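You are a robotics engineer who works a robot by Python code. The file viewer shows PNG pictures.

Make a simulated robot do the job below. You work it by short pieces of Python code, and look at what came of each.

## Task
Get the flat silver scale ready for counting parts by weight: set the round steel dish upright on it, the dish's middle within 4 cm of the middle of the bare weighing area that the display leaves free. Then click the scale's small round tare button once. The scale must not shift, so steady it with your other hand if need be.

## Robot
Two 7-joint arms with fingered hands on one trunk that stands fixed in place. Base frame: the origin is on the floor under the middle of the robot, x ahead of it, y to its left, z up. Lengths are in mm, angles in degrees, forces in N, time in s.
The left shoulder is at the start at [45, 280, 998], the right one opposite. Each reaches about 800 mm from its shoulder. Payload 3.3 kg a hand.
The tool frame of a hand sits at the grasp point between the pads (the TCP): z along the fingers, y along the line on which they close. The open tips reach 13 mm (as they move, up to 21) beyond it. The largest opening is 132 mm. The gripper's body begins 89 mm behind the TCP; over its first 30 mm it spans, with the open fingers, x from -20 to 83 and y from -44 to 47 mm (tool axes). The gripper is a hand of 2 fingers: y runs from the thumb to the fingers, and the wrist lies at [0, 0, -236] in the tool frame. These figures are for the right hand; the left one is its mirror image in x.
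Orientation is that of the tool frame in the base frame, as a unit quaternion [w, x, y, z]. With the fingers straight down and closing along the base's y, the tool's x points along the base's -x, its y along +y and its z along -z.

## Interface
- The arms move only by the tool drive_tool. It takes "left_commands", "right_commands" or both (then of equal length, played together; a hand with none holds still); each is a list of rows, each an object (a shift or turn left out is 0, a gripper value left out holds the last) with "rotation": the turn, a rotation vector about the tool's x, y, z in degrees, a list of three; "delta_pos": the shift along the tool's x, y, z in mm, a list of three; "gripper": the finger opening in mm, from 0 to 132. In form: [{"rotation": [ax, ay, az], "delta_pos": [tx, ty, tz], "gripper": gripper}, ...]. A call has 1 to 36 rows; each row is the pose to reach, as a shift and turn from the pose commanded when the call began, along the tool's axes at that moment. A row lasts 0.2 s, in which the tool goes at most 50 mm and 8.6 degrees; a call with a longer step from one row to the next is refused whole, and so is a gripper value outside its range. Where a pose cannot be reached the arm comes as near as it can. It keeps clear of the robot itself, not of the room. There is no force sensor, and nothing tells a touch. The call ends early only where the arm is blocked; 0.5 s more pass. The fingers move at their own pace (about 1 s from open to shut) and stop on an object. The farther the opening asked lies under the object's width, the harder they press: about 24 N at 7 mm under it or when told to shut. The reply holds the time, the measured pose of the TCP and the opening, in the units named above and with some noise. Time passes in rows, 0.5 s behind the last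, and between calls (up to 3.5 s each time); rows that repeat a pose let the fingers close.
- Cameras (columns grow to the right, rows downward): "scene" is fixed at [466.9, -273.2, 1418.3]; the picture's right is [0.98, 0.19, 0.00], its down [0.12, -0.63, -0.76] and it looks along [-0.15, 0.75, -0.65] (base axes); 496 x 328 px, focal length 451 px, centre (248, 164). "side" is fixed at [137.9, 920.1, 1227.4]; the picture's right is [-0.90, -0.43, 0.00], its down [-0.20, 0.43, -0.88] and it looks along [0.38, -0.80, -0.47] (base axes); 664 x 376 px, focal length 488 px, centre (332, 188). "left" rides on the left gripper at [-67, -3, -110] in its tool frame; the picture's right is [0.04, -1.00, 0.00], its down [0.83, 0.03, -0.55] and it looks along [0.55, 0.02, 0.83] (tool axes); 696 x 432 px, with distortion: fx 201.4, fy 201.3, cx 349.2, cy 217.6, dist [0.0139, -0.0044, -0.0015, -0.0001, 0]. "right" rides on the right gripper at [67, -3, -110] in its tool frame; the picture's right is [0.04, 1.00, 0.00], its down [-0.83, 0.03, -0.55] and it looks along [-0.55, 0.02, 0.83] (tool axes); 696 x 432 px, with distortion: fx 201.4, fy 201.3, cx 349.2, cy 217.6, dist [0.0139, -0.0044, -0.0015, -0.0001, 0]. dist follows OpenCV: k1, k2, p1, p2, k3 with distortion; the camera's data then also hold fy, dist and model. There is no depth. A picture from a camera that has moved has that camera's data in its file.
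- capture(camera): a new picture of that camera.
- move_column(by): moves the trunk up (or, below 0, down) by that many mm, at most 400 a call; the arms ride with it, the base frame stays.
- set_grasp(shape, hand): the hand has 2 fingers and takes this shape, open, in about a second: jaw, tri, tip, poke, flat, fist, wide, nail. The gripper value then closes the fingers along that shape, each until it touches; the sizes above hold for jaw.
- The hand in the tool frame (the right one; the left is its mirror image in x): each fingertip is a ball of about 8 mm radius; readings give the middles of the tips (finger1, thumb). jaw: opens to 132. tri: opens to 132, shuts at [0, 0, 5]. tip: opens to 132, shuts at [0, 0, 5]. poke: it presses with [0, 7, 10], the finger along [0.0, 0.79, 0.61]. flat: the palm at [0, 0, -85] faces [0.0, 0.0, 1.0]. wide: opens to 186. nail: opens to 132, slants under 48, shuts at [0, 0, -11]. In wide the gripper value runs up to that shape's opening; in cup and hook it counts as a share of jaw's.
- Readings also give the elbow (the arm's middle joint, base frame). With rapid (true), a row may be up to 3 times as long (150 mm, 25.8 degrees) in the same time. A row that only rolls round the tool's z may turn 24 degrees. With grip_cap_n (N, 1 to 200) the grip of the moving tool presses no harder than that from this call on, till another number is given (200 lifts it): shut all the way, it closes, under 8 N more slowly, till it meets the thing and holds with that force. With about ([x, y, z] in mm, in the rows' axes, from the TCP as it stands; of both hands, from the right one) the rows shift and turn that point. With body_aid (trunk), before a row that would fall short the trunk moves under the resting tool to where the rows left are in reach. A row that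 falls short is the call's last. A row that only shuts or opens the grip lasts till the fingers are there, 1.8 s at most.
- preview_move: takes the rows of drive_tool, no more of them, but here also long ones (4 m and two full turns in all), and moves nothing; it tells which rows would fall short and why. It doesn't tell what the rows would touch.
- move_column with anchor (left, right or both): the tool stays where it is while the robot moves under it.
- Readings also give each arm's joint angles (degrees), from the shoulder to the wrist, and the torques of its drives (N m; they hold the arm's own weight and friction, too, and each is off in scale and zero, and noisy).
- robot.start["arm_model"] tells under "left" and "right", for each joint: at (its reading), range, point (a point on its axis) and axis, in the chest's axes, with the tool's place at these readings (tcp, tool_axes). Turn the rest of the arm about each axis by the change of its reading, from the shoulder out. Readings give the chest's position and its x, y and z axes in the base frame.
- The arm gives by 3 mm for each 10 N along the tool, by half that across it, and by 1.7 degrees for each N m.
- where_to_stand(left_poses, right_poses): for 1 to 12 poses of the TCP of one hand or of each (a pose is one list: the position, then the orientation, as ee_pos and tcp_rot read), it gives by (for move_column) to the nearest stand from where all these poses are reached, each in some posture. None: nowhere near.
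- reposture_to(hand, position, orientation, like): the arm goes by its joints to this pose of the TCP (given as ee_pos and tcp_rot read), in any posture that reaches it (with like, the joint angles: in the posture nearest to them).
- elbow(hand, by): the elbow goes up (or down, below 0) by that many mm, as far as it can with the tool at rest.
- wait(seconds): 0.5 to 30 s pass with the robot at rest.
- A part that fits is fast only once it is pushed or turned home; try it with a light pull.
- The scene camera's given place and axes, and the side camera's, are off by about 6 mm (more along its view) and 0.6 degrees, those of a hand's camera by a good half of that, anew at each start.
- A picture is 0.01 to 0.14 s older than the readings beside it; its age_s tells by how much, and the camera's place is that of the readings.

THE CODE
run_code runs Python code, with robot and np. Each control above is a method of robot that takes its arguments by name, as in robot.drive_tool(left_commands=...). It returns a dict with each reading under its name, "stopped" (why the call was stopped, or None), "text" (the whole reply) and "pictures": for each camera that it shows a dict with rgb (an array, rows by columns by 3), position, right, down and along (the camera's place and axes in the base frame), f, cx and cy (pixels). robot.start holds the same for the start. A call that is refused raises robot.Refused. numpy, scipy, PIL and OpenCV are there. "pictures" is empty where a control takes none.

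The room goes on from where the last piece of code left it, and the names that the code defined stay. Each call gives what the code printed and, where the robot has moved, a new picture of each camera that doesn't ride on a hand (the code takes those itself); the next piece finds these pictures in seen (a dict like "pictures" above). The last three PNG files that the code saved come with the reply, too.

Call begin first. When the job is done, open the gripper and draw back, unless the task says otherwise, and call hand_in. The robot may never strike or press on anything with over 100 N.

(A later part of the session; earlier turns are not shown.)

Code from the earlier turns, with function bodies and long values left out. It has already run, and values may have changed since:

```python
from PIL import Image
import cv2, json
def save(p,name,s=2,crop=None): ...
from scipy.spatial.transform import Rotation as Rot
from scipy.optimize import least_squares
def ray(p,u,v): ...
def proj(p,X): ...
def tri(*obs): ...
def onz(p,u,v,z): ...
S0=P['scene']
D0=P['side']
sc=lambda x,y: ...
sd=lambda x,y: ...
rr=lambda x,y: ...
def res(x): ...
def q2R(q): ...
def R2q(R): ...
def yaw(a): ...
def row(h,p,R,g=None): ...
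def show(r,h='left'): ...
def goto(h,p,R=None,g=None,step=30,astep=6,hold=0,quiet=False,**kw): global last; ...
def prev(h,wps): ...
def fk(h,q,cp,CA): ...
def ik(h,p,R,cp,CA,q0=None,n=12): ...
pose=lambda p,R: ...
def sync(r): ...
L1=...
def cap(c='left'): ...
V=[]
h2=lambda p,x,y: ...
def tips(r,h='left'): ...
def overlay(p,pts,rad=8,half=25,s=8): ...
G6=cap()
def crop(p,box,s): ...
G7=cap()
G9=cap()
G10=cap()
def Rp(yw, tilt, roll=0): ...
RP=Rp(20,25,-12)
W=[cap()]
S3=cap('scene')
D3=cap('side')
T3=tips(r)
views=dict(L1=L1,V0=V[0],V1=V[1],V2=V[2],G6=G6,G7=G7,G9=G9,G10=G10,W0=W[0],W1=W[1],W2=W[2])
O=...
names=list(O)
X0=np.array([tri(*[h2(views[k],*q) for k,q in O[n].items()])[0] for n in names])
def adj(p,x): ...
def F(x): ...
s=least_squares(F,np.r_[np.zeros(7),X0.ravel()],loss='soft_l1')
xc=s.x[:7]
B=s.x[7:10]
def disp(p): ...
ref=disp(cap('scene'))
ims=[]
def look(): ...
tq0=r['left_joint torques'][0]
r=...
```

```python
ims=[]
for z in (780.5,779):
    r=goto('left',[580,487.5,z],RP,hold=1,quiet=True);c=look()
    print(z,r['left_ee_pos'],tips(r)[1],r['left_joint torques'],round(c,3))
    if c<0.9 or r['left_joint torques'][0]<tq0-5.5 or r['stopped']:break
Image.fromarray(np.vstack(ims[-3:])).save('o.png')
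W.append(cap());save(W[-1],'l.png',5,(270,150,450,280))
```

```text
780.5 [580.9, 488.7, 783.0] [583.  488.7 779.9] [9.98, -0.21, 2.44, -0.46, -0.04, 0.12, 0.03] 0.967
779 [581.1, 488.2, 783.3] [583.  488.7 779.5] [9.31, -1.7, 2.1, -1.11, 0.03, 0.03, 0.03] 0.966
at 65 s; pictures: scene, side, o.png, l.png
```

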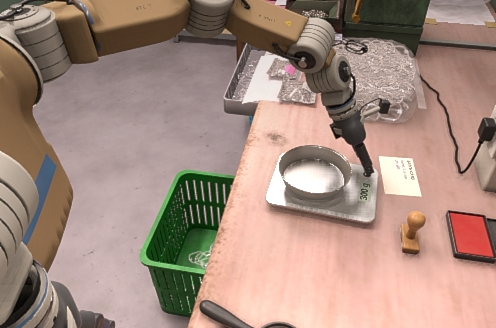

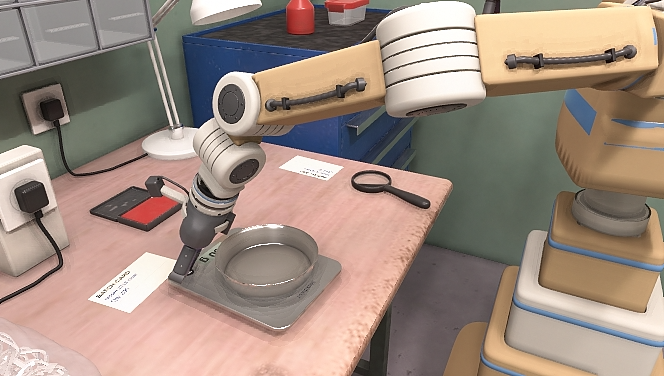

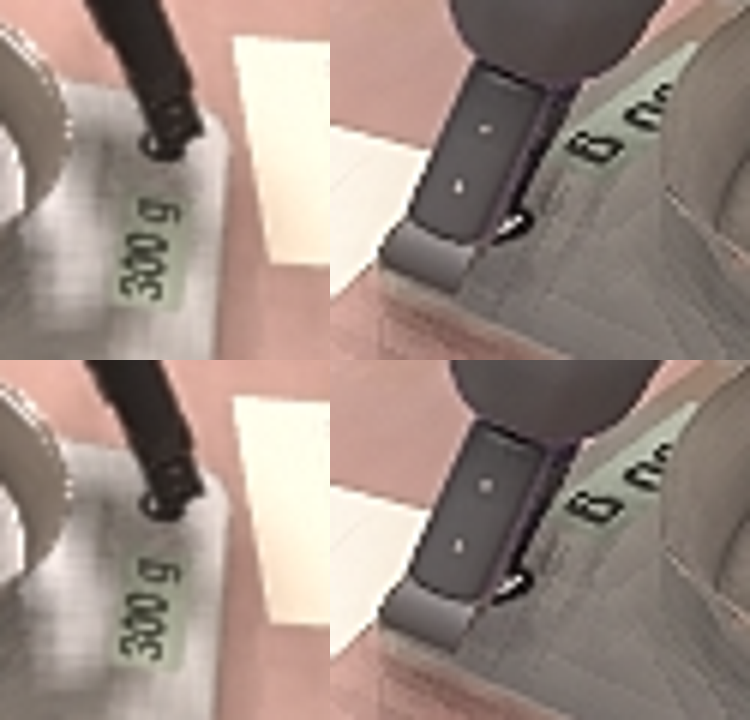

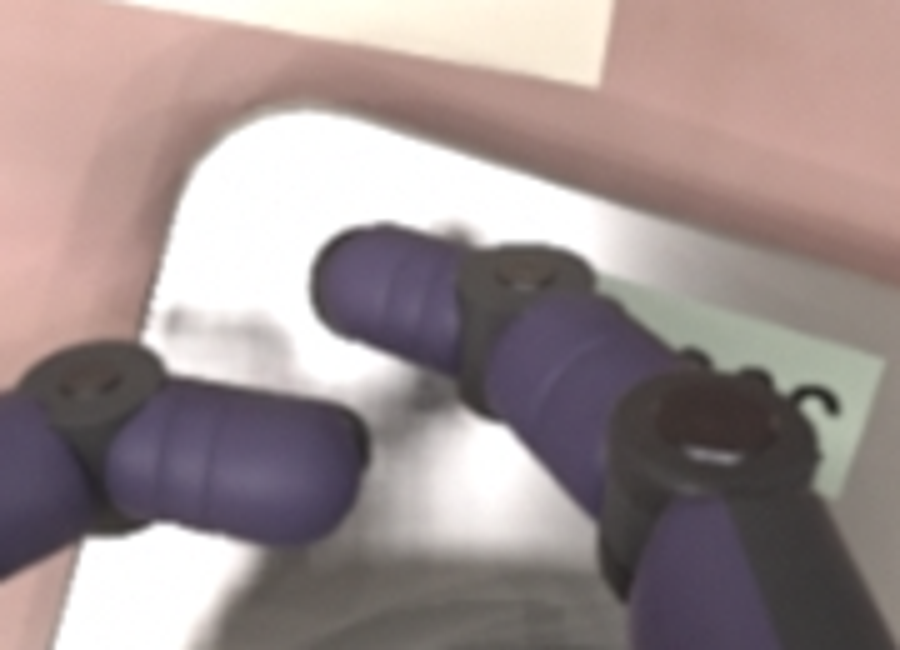

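```python
ims=[]
r=goto('left',[580,487.5,800],RP,step=7,hold=1);print(look())
r=goto('left',[580,487.5,840],RP,step=20,hold=3);print(look())
Image.fromarray(np.vstack(ims)).save('o.png')
W.append(cap());save(W[-1],'l.png',2)
```

```text
t 66.5 stop None left pos [580.8 486.5 798.5] cmd [580.  487.5 800. ] roterr [ 0.1 -0.  -0.1] grip 0.0 tips [[-0.5, 11.4, -33.1], [0.1, -0.4, 5.0]]
  j [101.3, 49.2, -122.2, 61.0, -41.3, 11.8, -142.2] tq [13.05, -1.52, 4.33, -1.79, 0.61, -0.09, 0.08] elbow [238.7, 485.5, 1132.4]
0.9913703584426686
t 67.6 stop None left pos [580.8 487.6 839.3] cmd [580.  487.5 840. ] roterr [ 0.1 -0.  -0.1] grip 0.0 tips [[-0.5, 11.4, -33.1], [0.1, -0.4, 5.0]]
  j [107.3, 49.8, -122.2, 62.3, -46.9, 13.0, -142.7] tq [13.53, -1.86, 4.47, -1.18, 0.68, -0.1, 0.06] elbow [234.5, 486.3, 1152.3]
0.2882424492277251
at 68 s; pictures: scene, side, o.png, l.png
```

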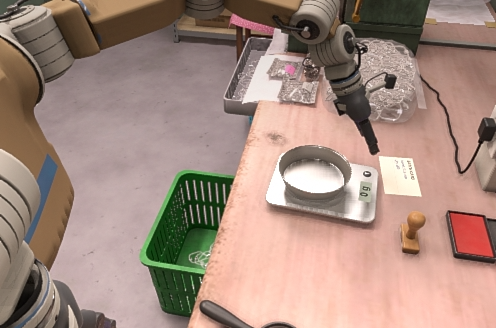

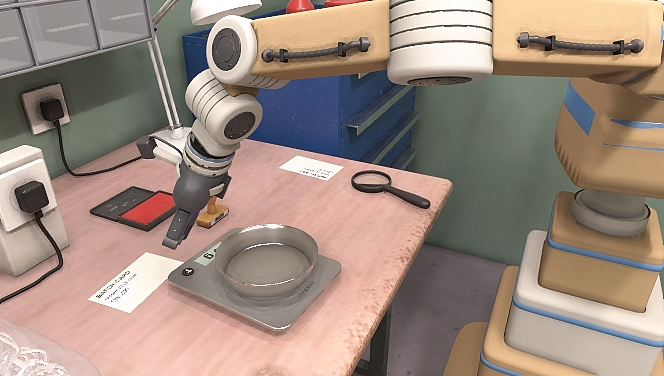

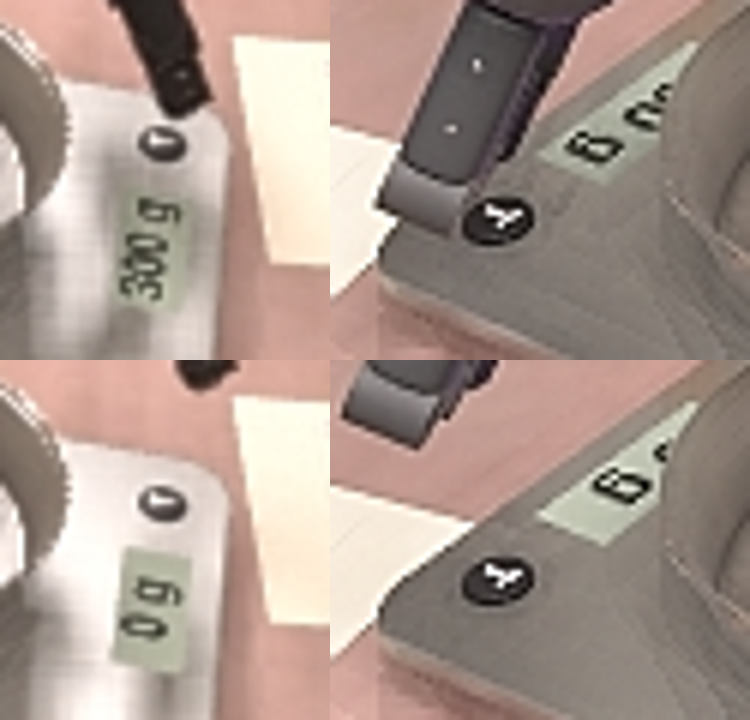

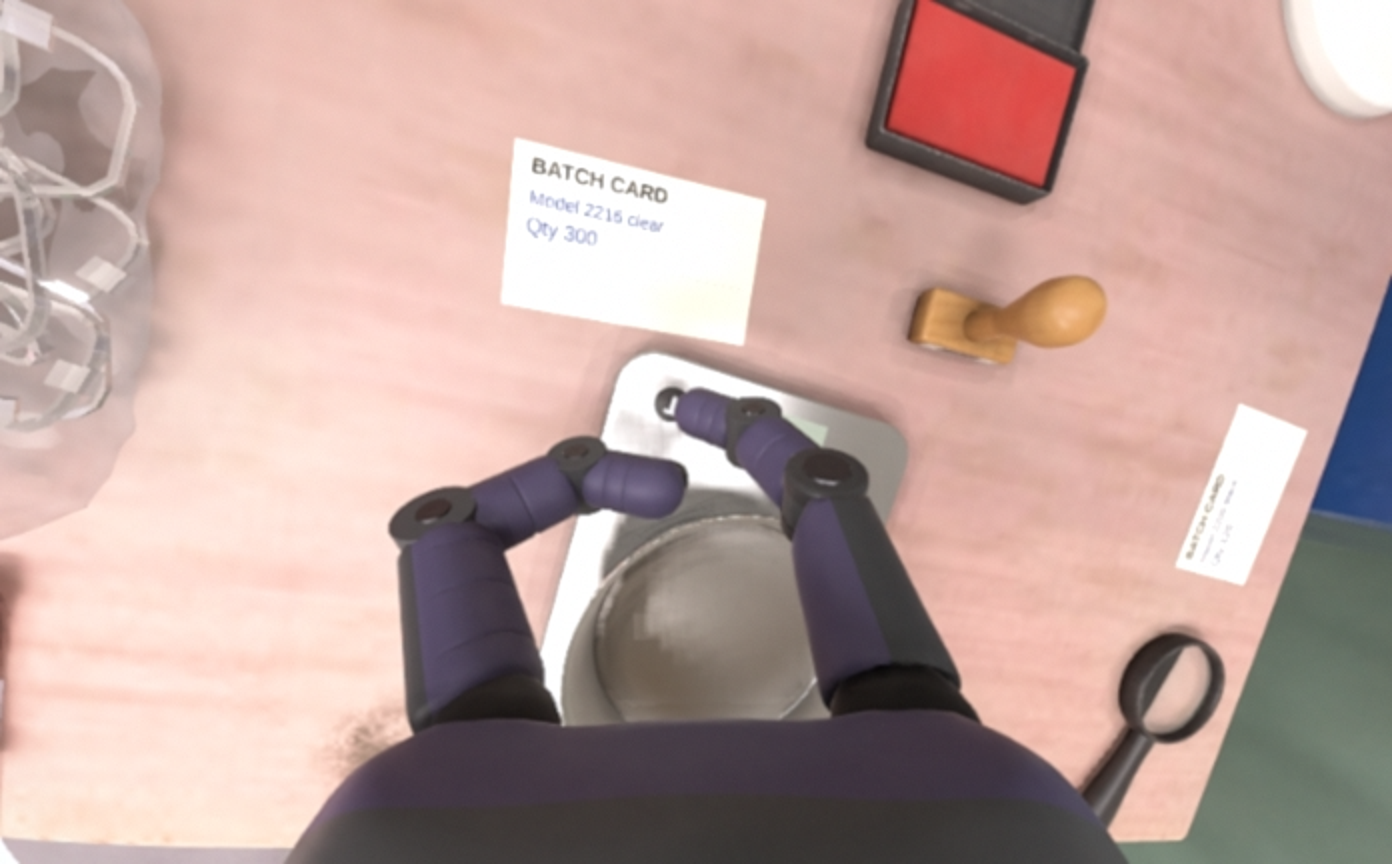

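```python
prev('left',[([540,487,920],RP),([450,500,970],RP)])
r=goto('left',[540,487,920],RP,step=25)
r=goto('left',[450,500,970],RP,step=25,hold=1)
r=robot.set_grasp(shape='jaw',hand='left');last=r;show(r)
r=robot.wait(seconds=2);last=r
Sf=cap('scene');Df=cap('side')
Image.fromarray(np.vstack([np.hstack([crop(S0,(255,130,395,240),5),crop(D0,(160,220,350,330),5)]),np.hstack([crop(Sf,(255,130,395,240),5),crop(Df,(160,220,350,330),5)])])).save('o.png')
def shift(a,b,box):
    g=lambda p:cv2.cvtColor(np.array(p['rgb']).astype(np.uint8),cv2.COLOR_RGB2GRAY).astype(np.float32)[box[1]:box[3],box[0]:box[2]]
    w=np.eye(2,3,dtype=np.float32);_,w=cv2.findTransformECC(g(a),g(b),w,cv2.MOTION_TRANSLATION);return w[:,2].round(2).tolist()
print('shift px',shift(D0,Df,(163,260,200,295)),shift(D0,Df,(265,318,295,338)),shift(S0,Sf,(358,205,385,230)))
rimF=[(537,310),(565,215),(630,163),(700,148),(770,166),(830,220),(857,310),(832,390),(770,446),(700,465),(625,445),(565,390)]
obs=[h2(adj(G9,xc),*q) for q in rimF]
f=least_squares(lambda x:np.r_[res([x[0],x[1],x[2],74])],[469,440,806]);print('dish',f.x,'bare area middle approx (472,441)')
```

```text
every row is in reach
left fingertips at the last pose, as now bent (base frame): [[433.0, 513.0, 997.0], [454.0, 499.0, 965.0]]
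t 68.9 stop None left pos [540.1 486.8 921. ] cmd [540. 487. 920.] roterr [ 0.1 -0.   0.1] grip 0.0 tips [[-0.5, 11.4, -33.1], [0.1, -0.4, 5.0]]
  j [122.4, 57.6, -120.4, 76.4, -60.8, 10.1, -141.4] tq [11.11, -5.0, 4.78, -1.35, 0.62, 0.0, 0.0] elbow [191.0, 512.1, 1190.5]
t 70.3 stop None left pos [451.3 501.7 971. ] cmd [450. 500. 970.] roterr [ 0.1 -0.   0.1] grip 0.0 tips [[-0.5, 11.4, -33.1], [0.1, -0.4, 5.0]]
  j [138.1, 73.1, -116.3, 95.9, -78.8, 6.7, -139.9] tq [7.82, -8.01, 5.12, -0.99, 0.63, -0.01, 0.02] elbow [116.7, 552.1, 1182.6]
t 71.2 stop None left pos [451.3 501.7 971. ] cmd [450. 500. 970.] roterr [ 0.1  0.1 -0.1] grip 122.5 tips [[-0.6, 73.3, 4.8], [-0.2, -72.8, 5.5]]
  j [138.0, 73.0, -116.3, 95.8, -78.9, 6.8, -140.0] tq [8.18, -7.6, 5.29, -0.77, 0.73, -0.05, 0.04] elbow [115.1, 553.0, 1181.5]
shift px [-0.029999999329447746, 0.009999999776482582] [-0.019999999552965164, 0.0] [0.10000000149011612, 0.019999999552965164]
dish [469.6 441.7 804. ] bare area middle approx (472,441)
at 73 s; pictures: scene, side, o.png
```

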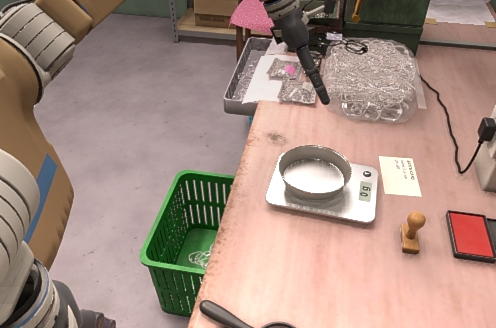

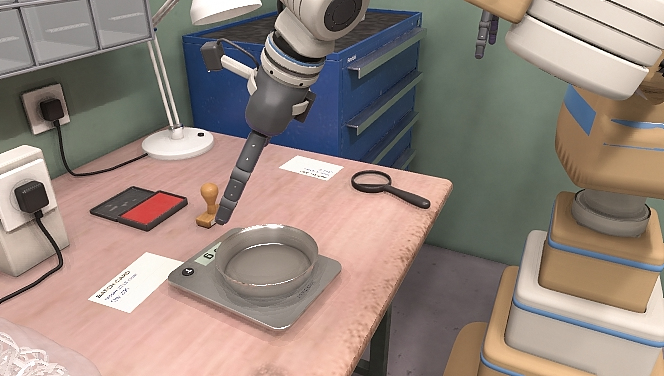

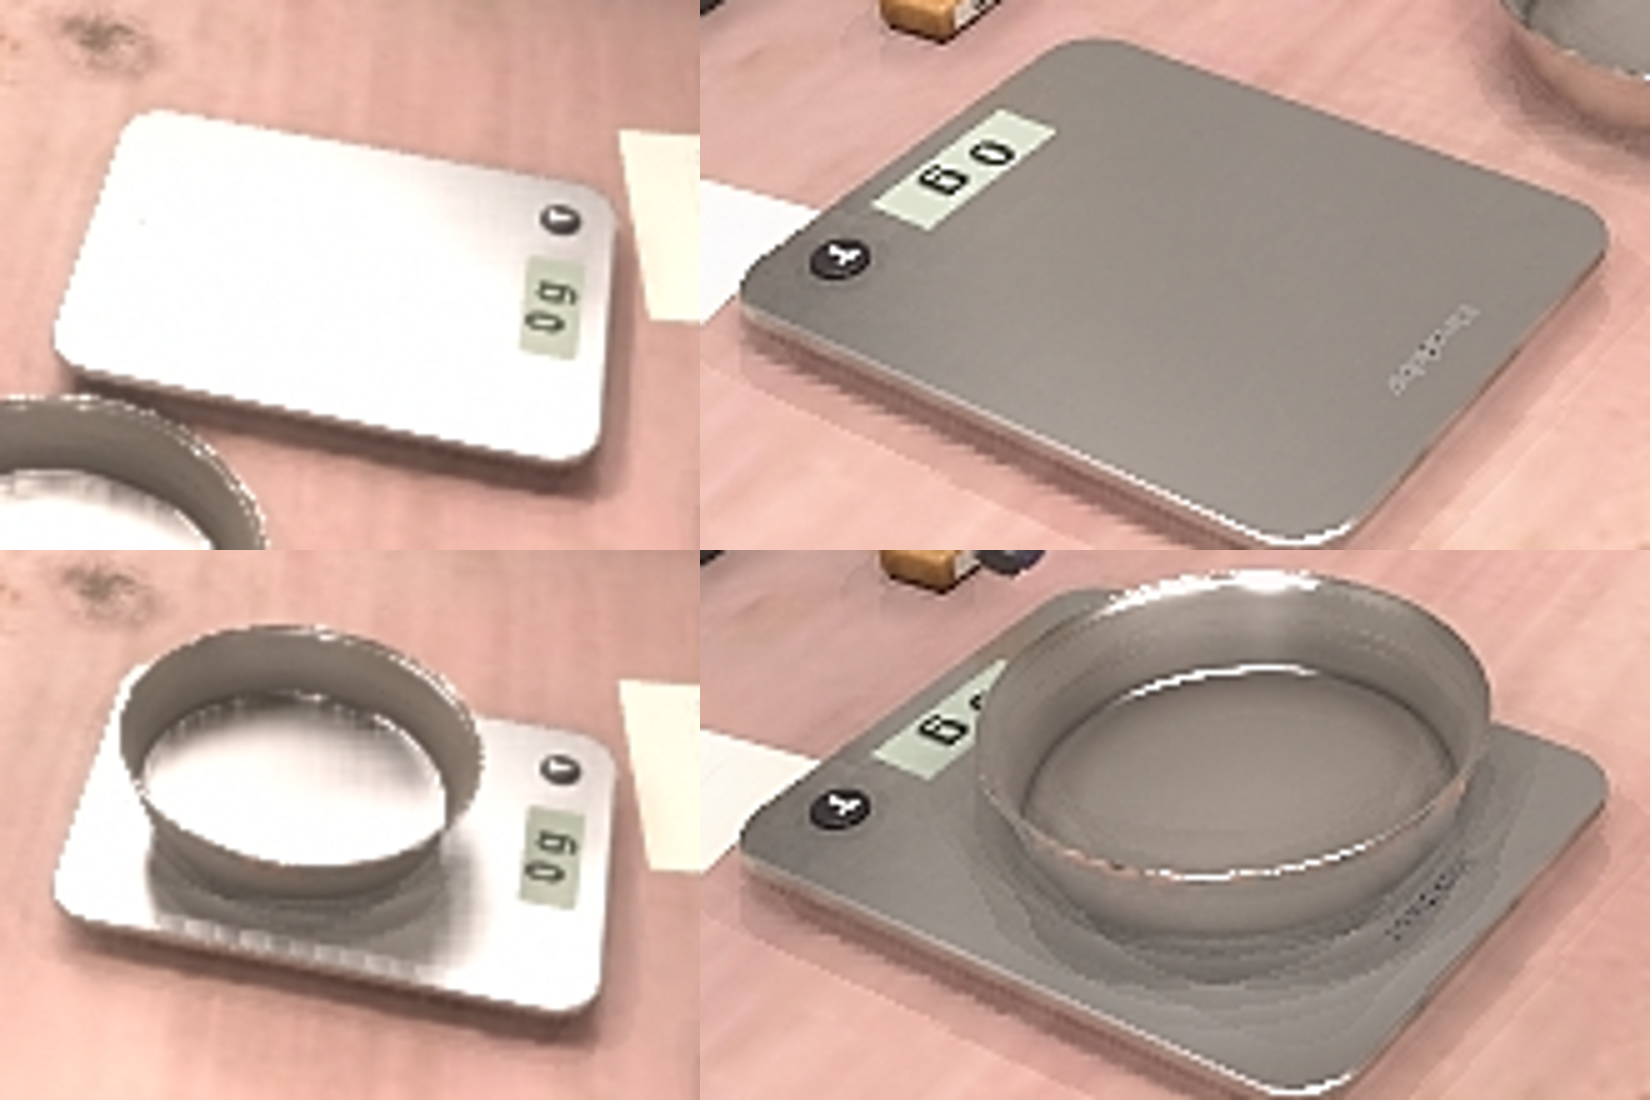

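Request:
hand_in()

```text
Handed in.
```

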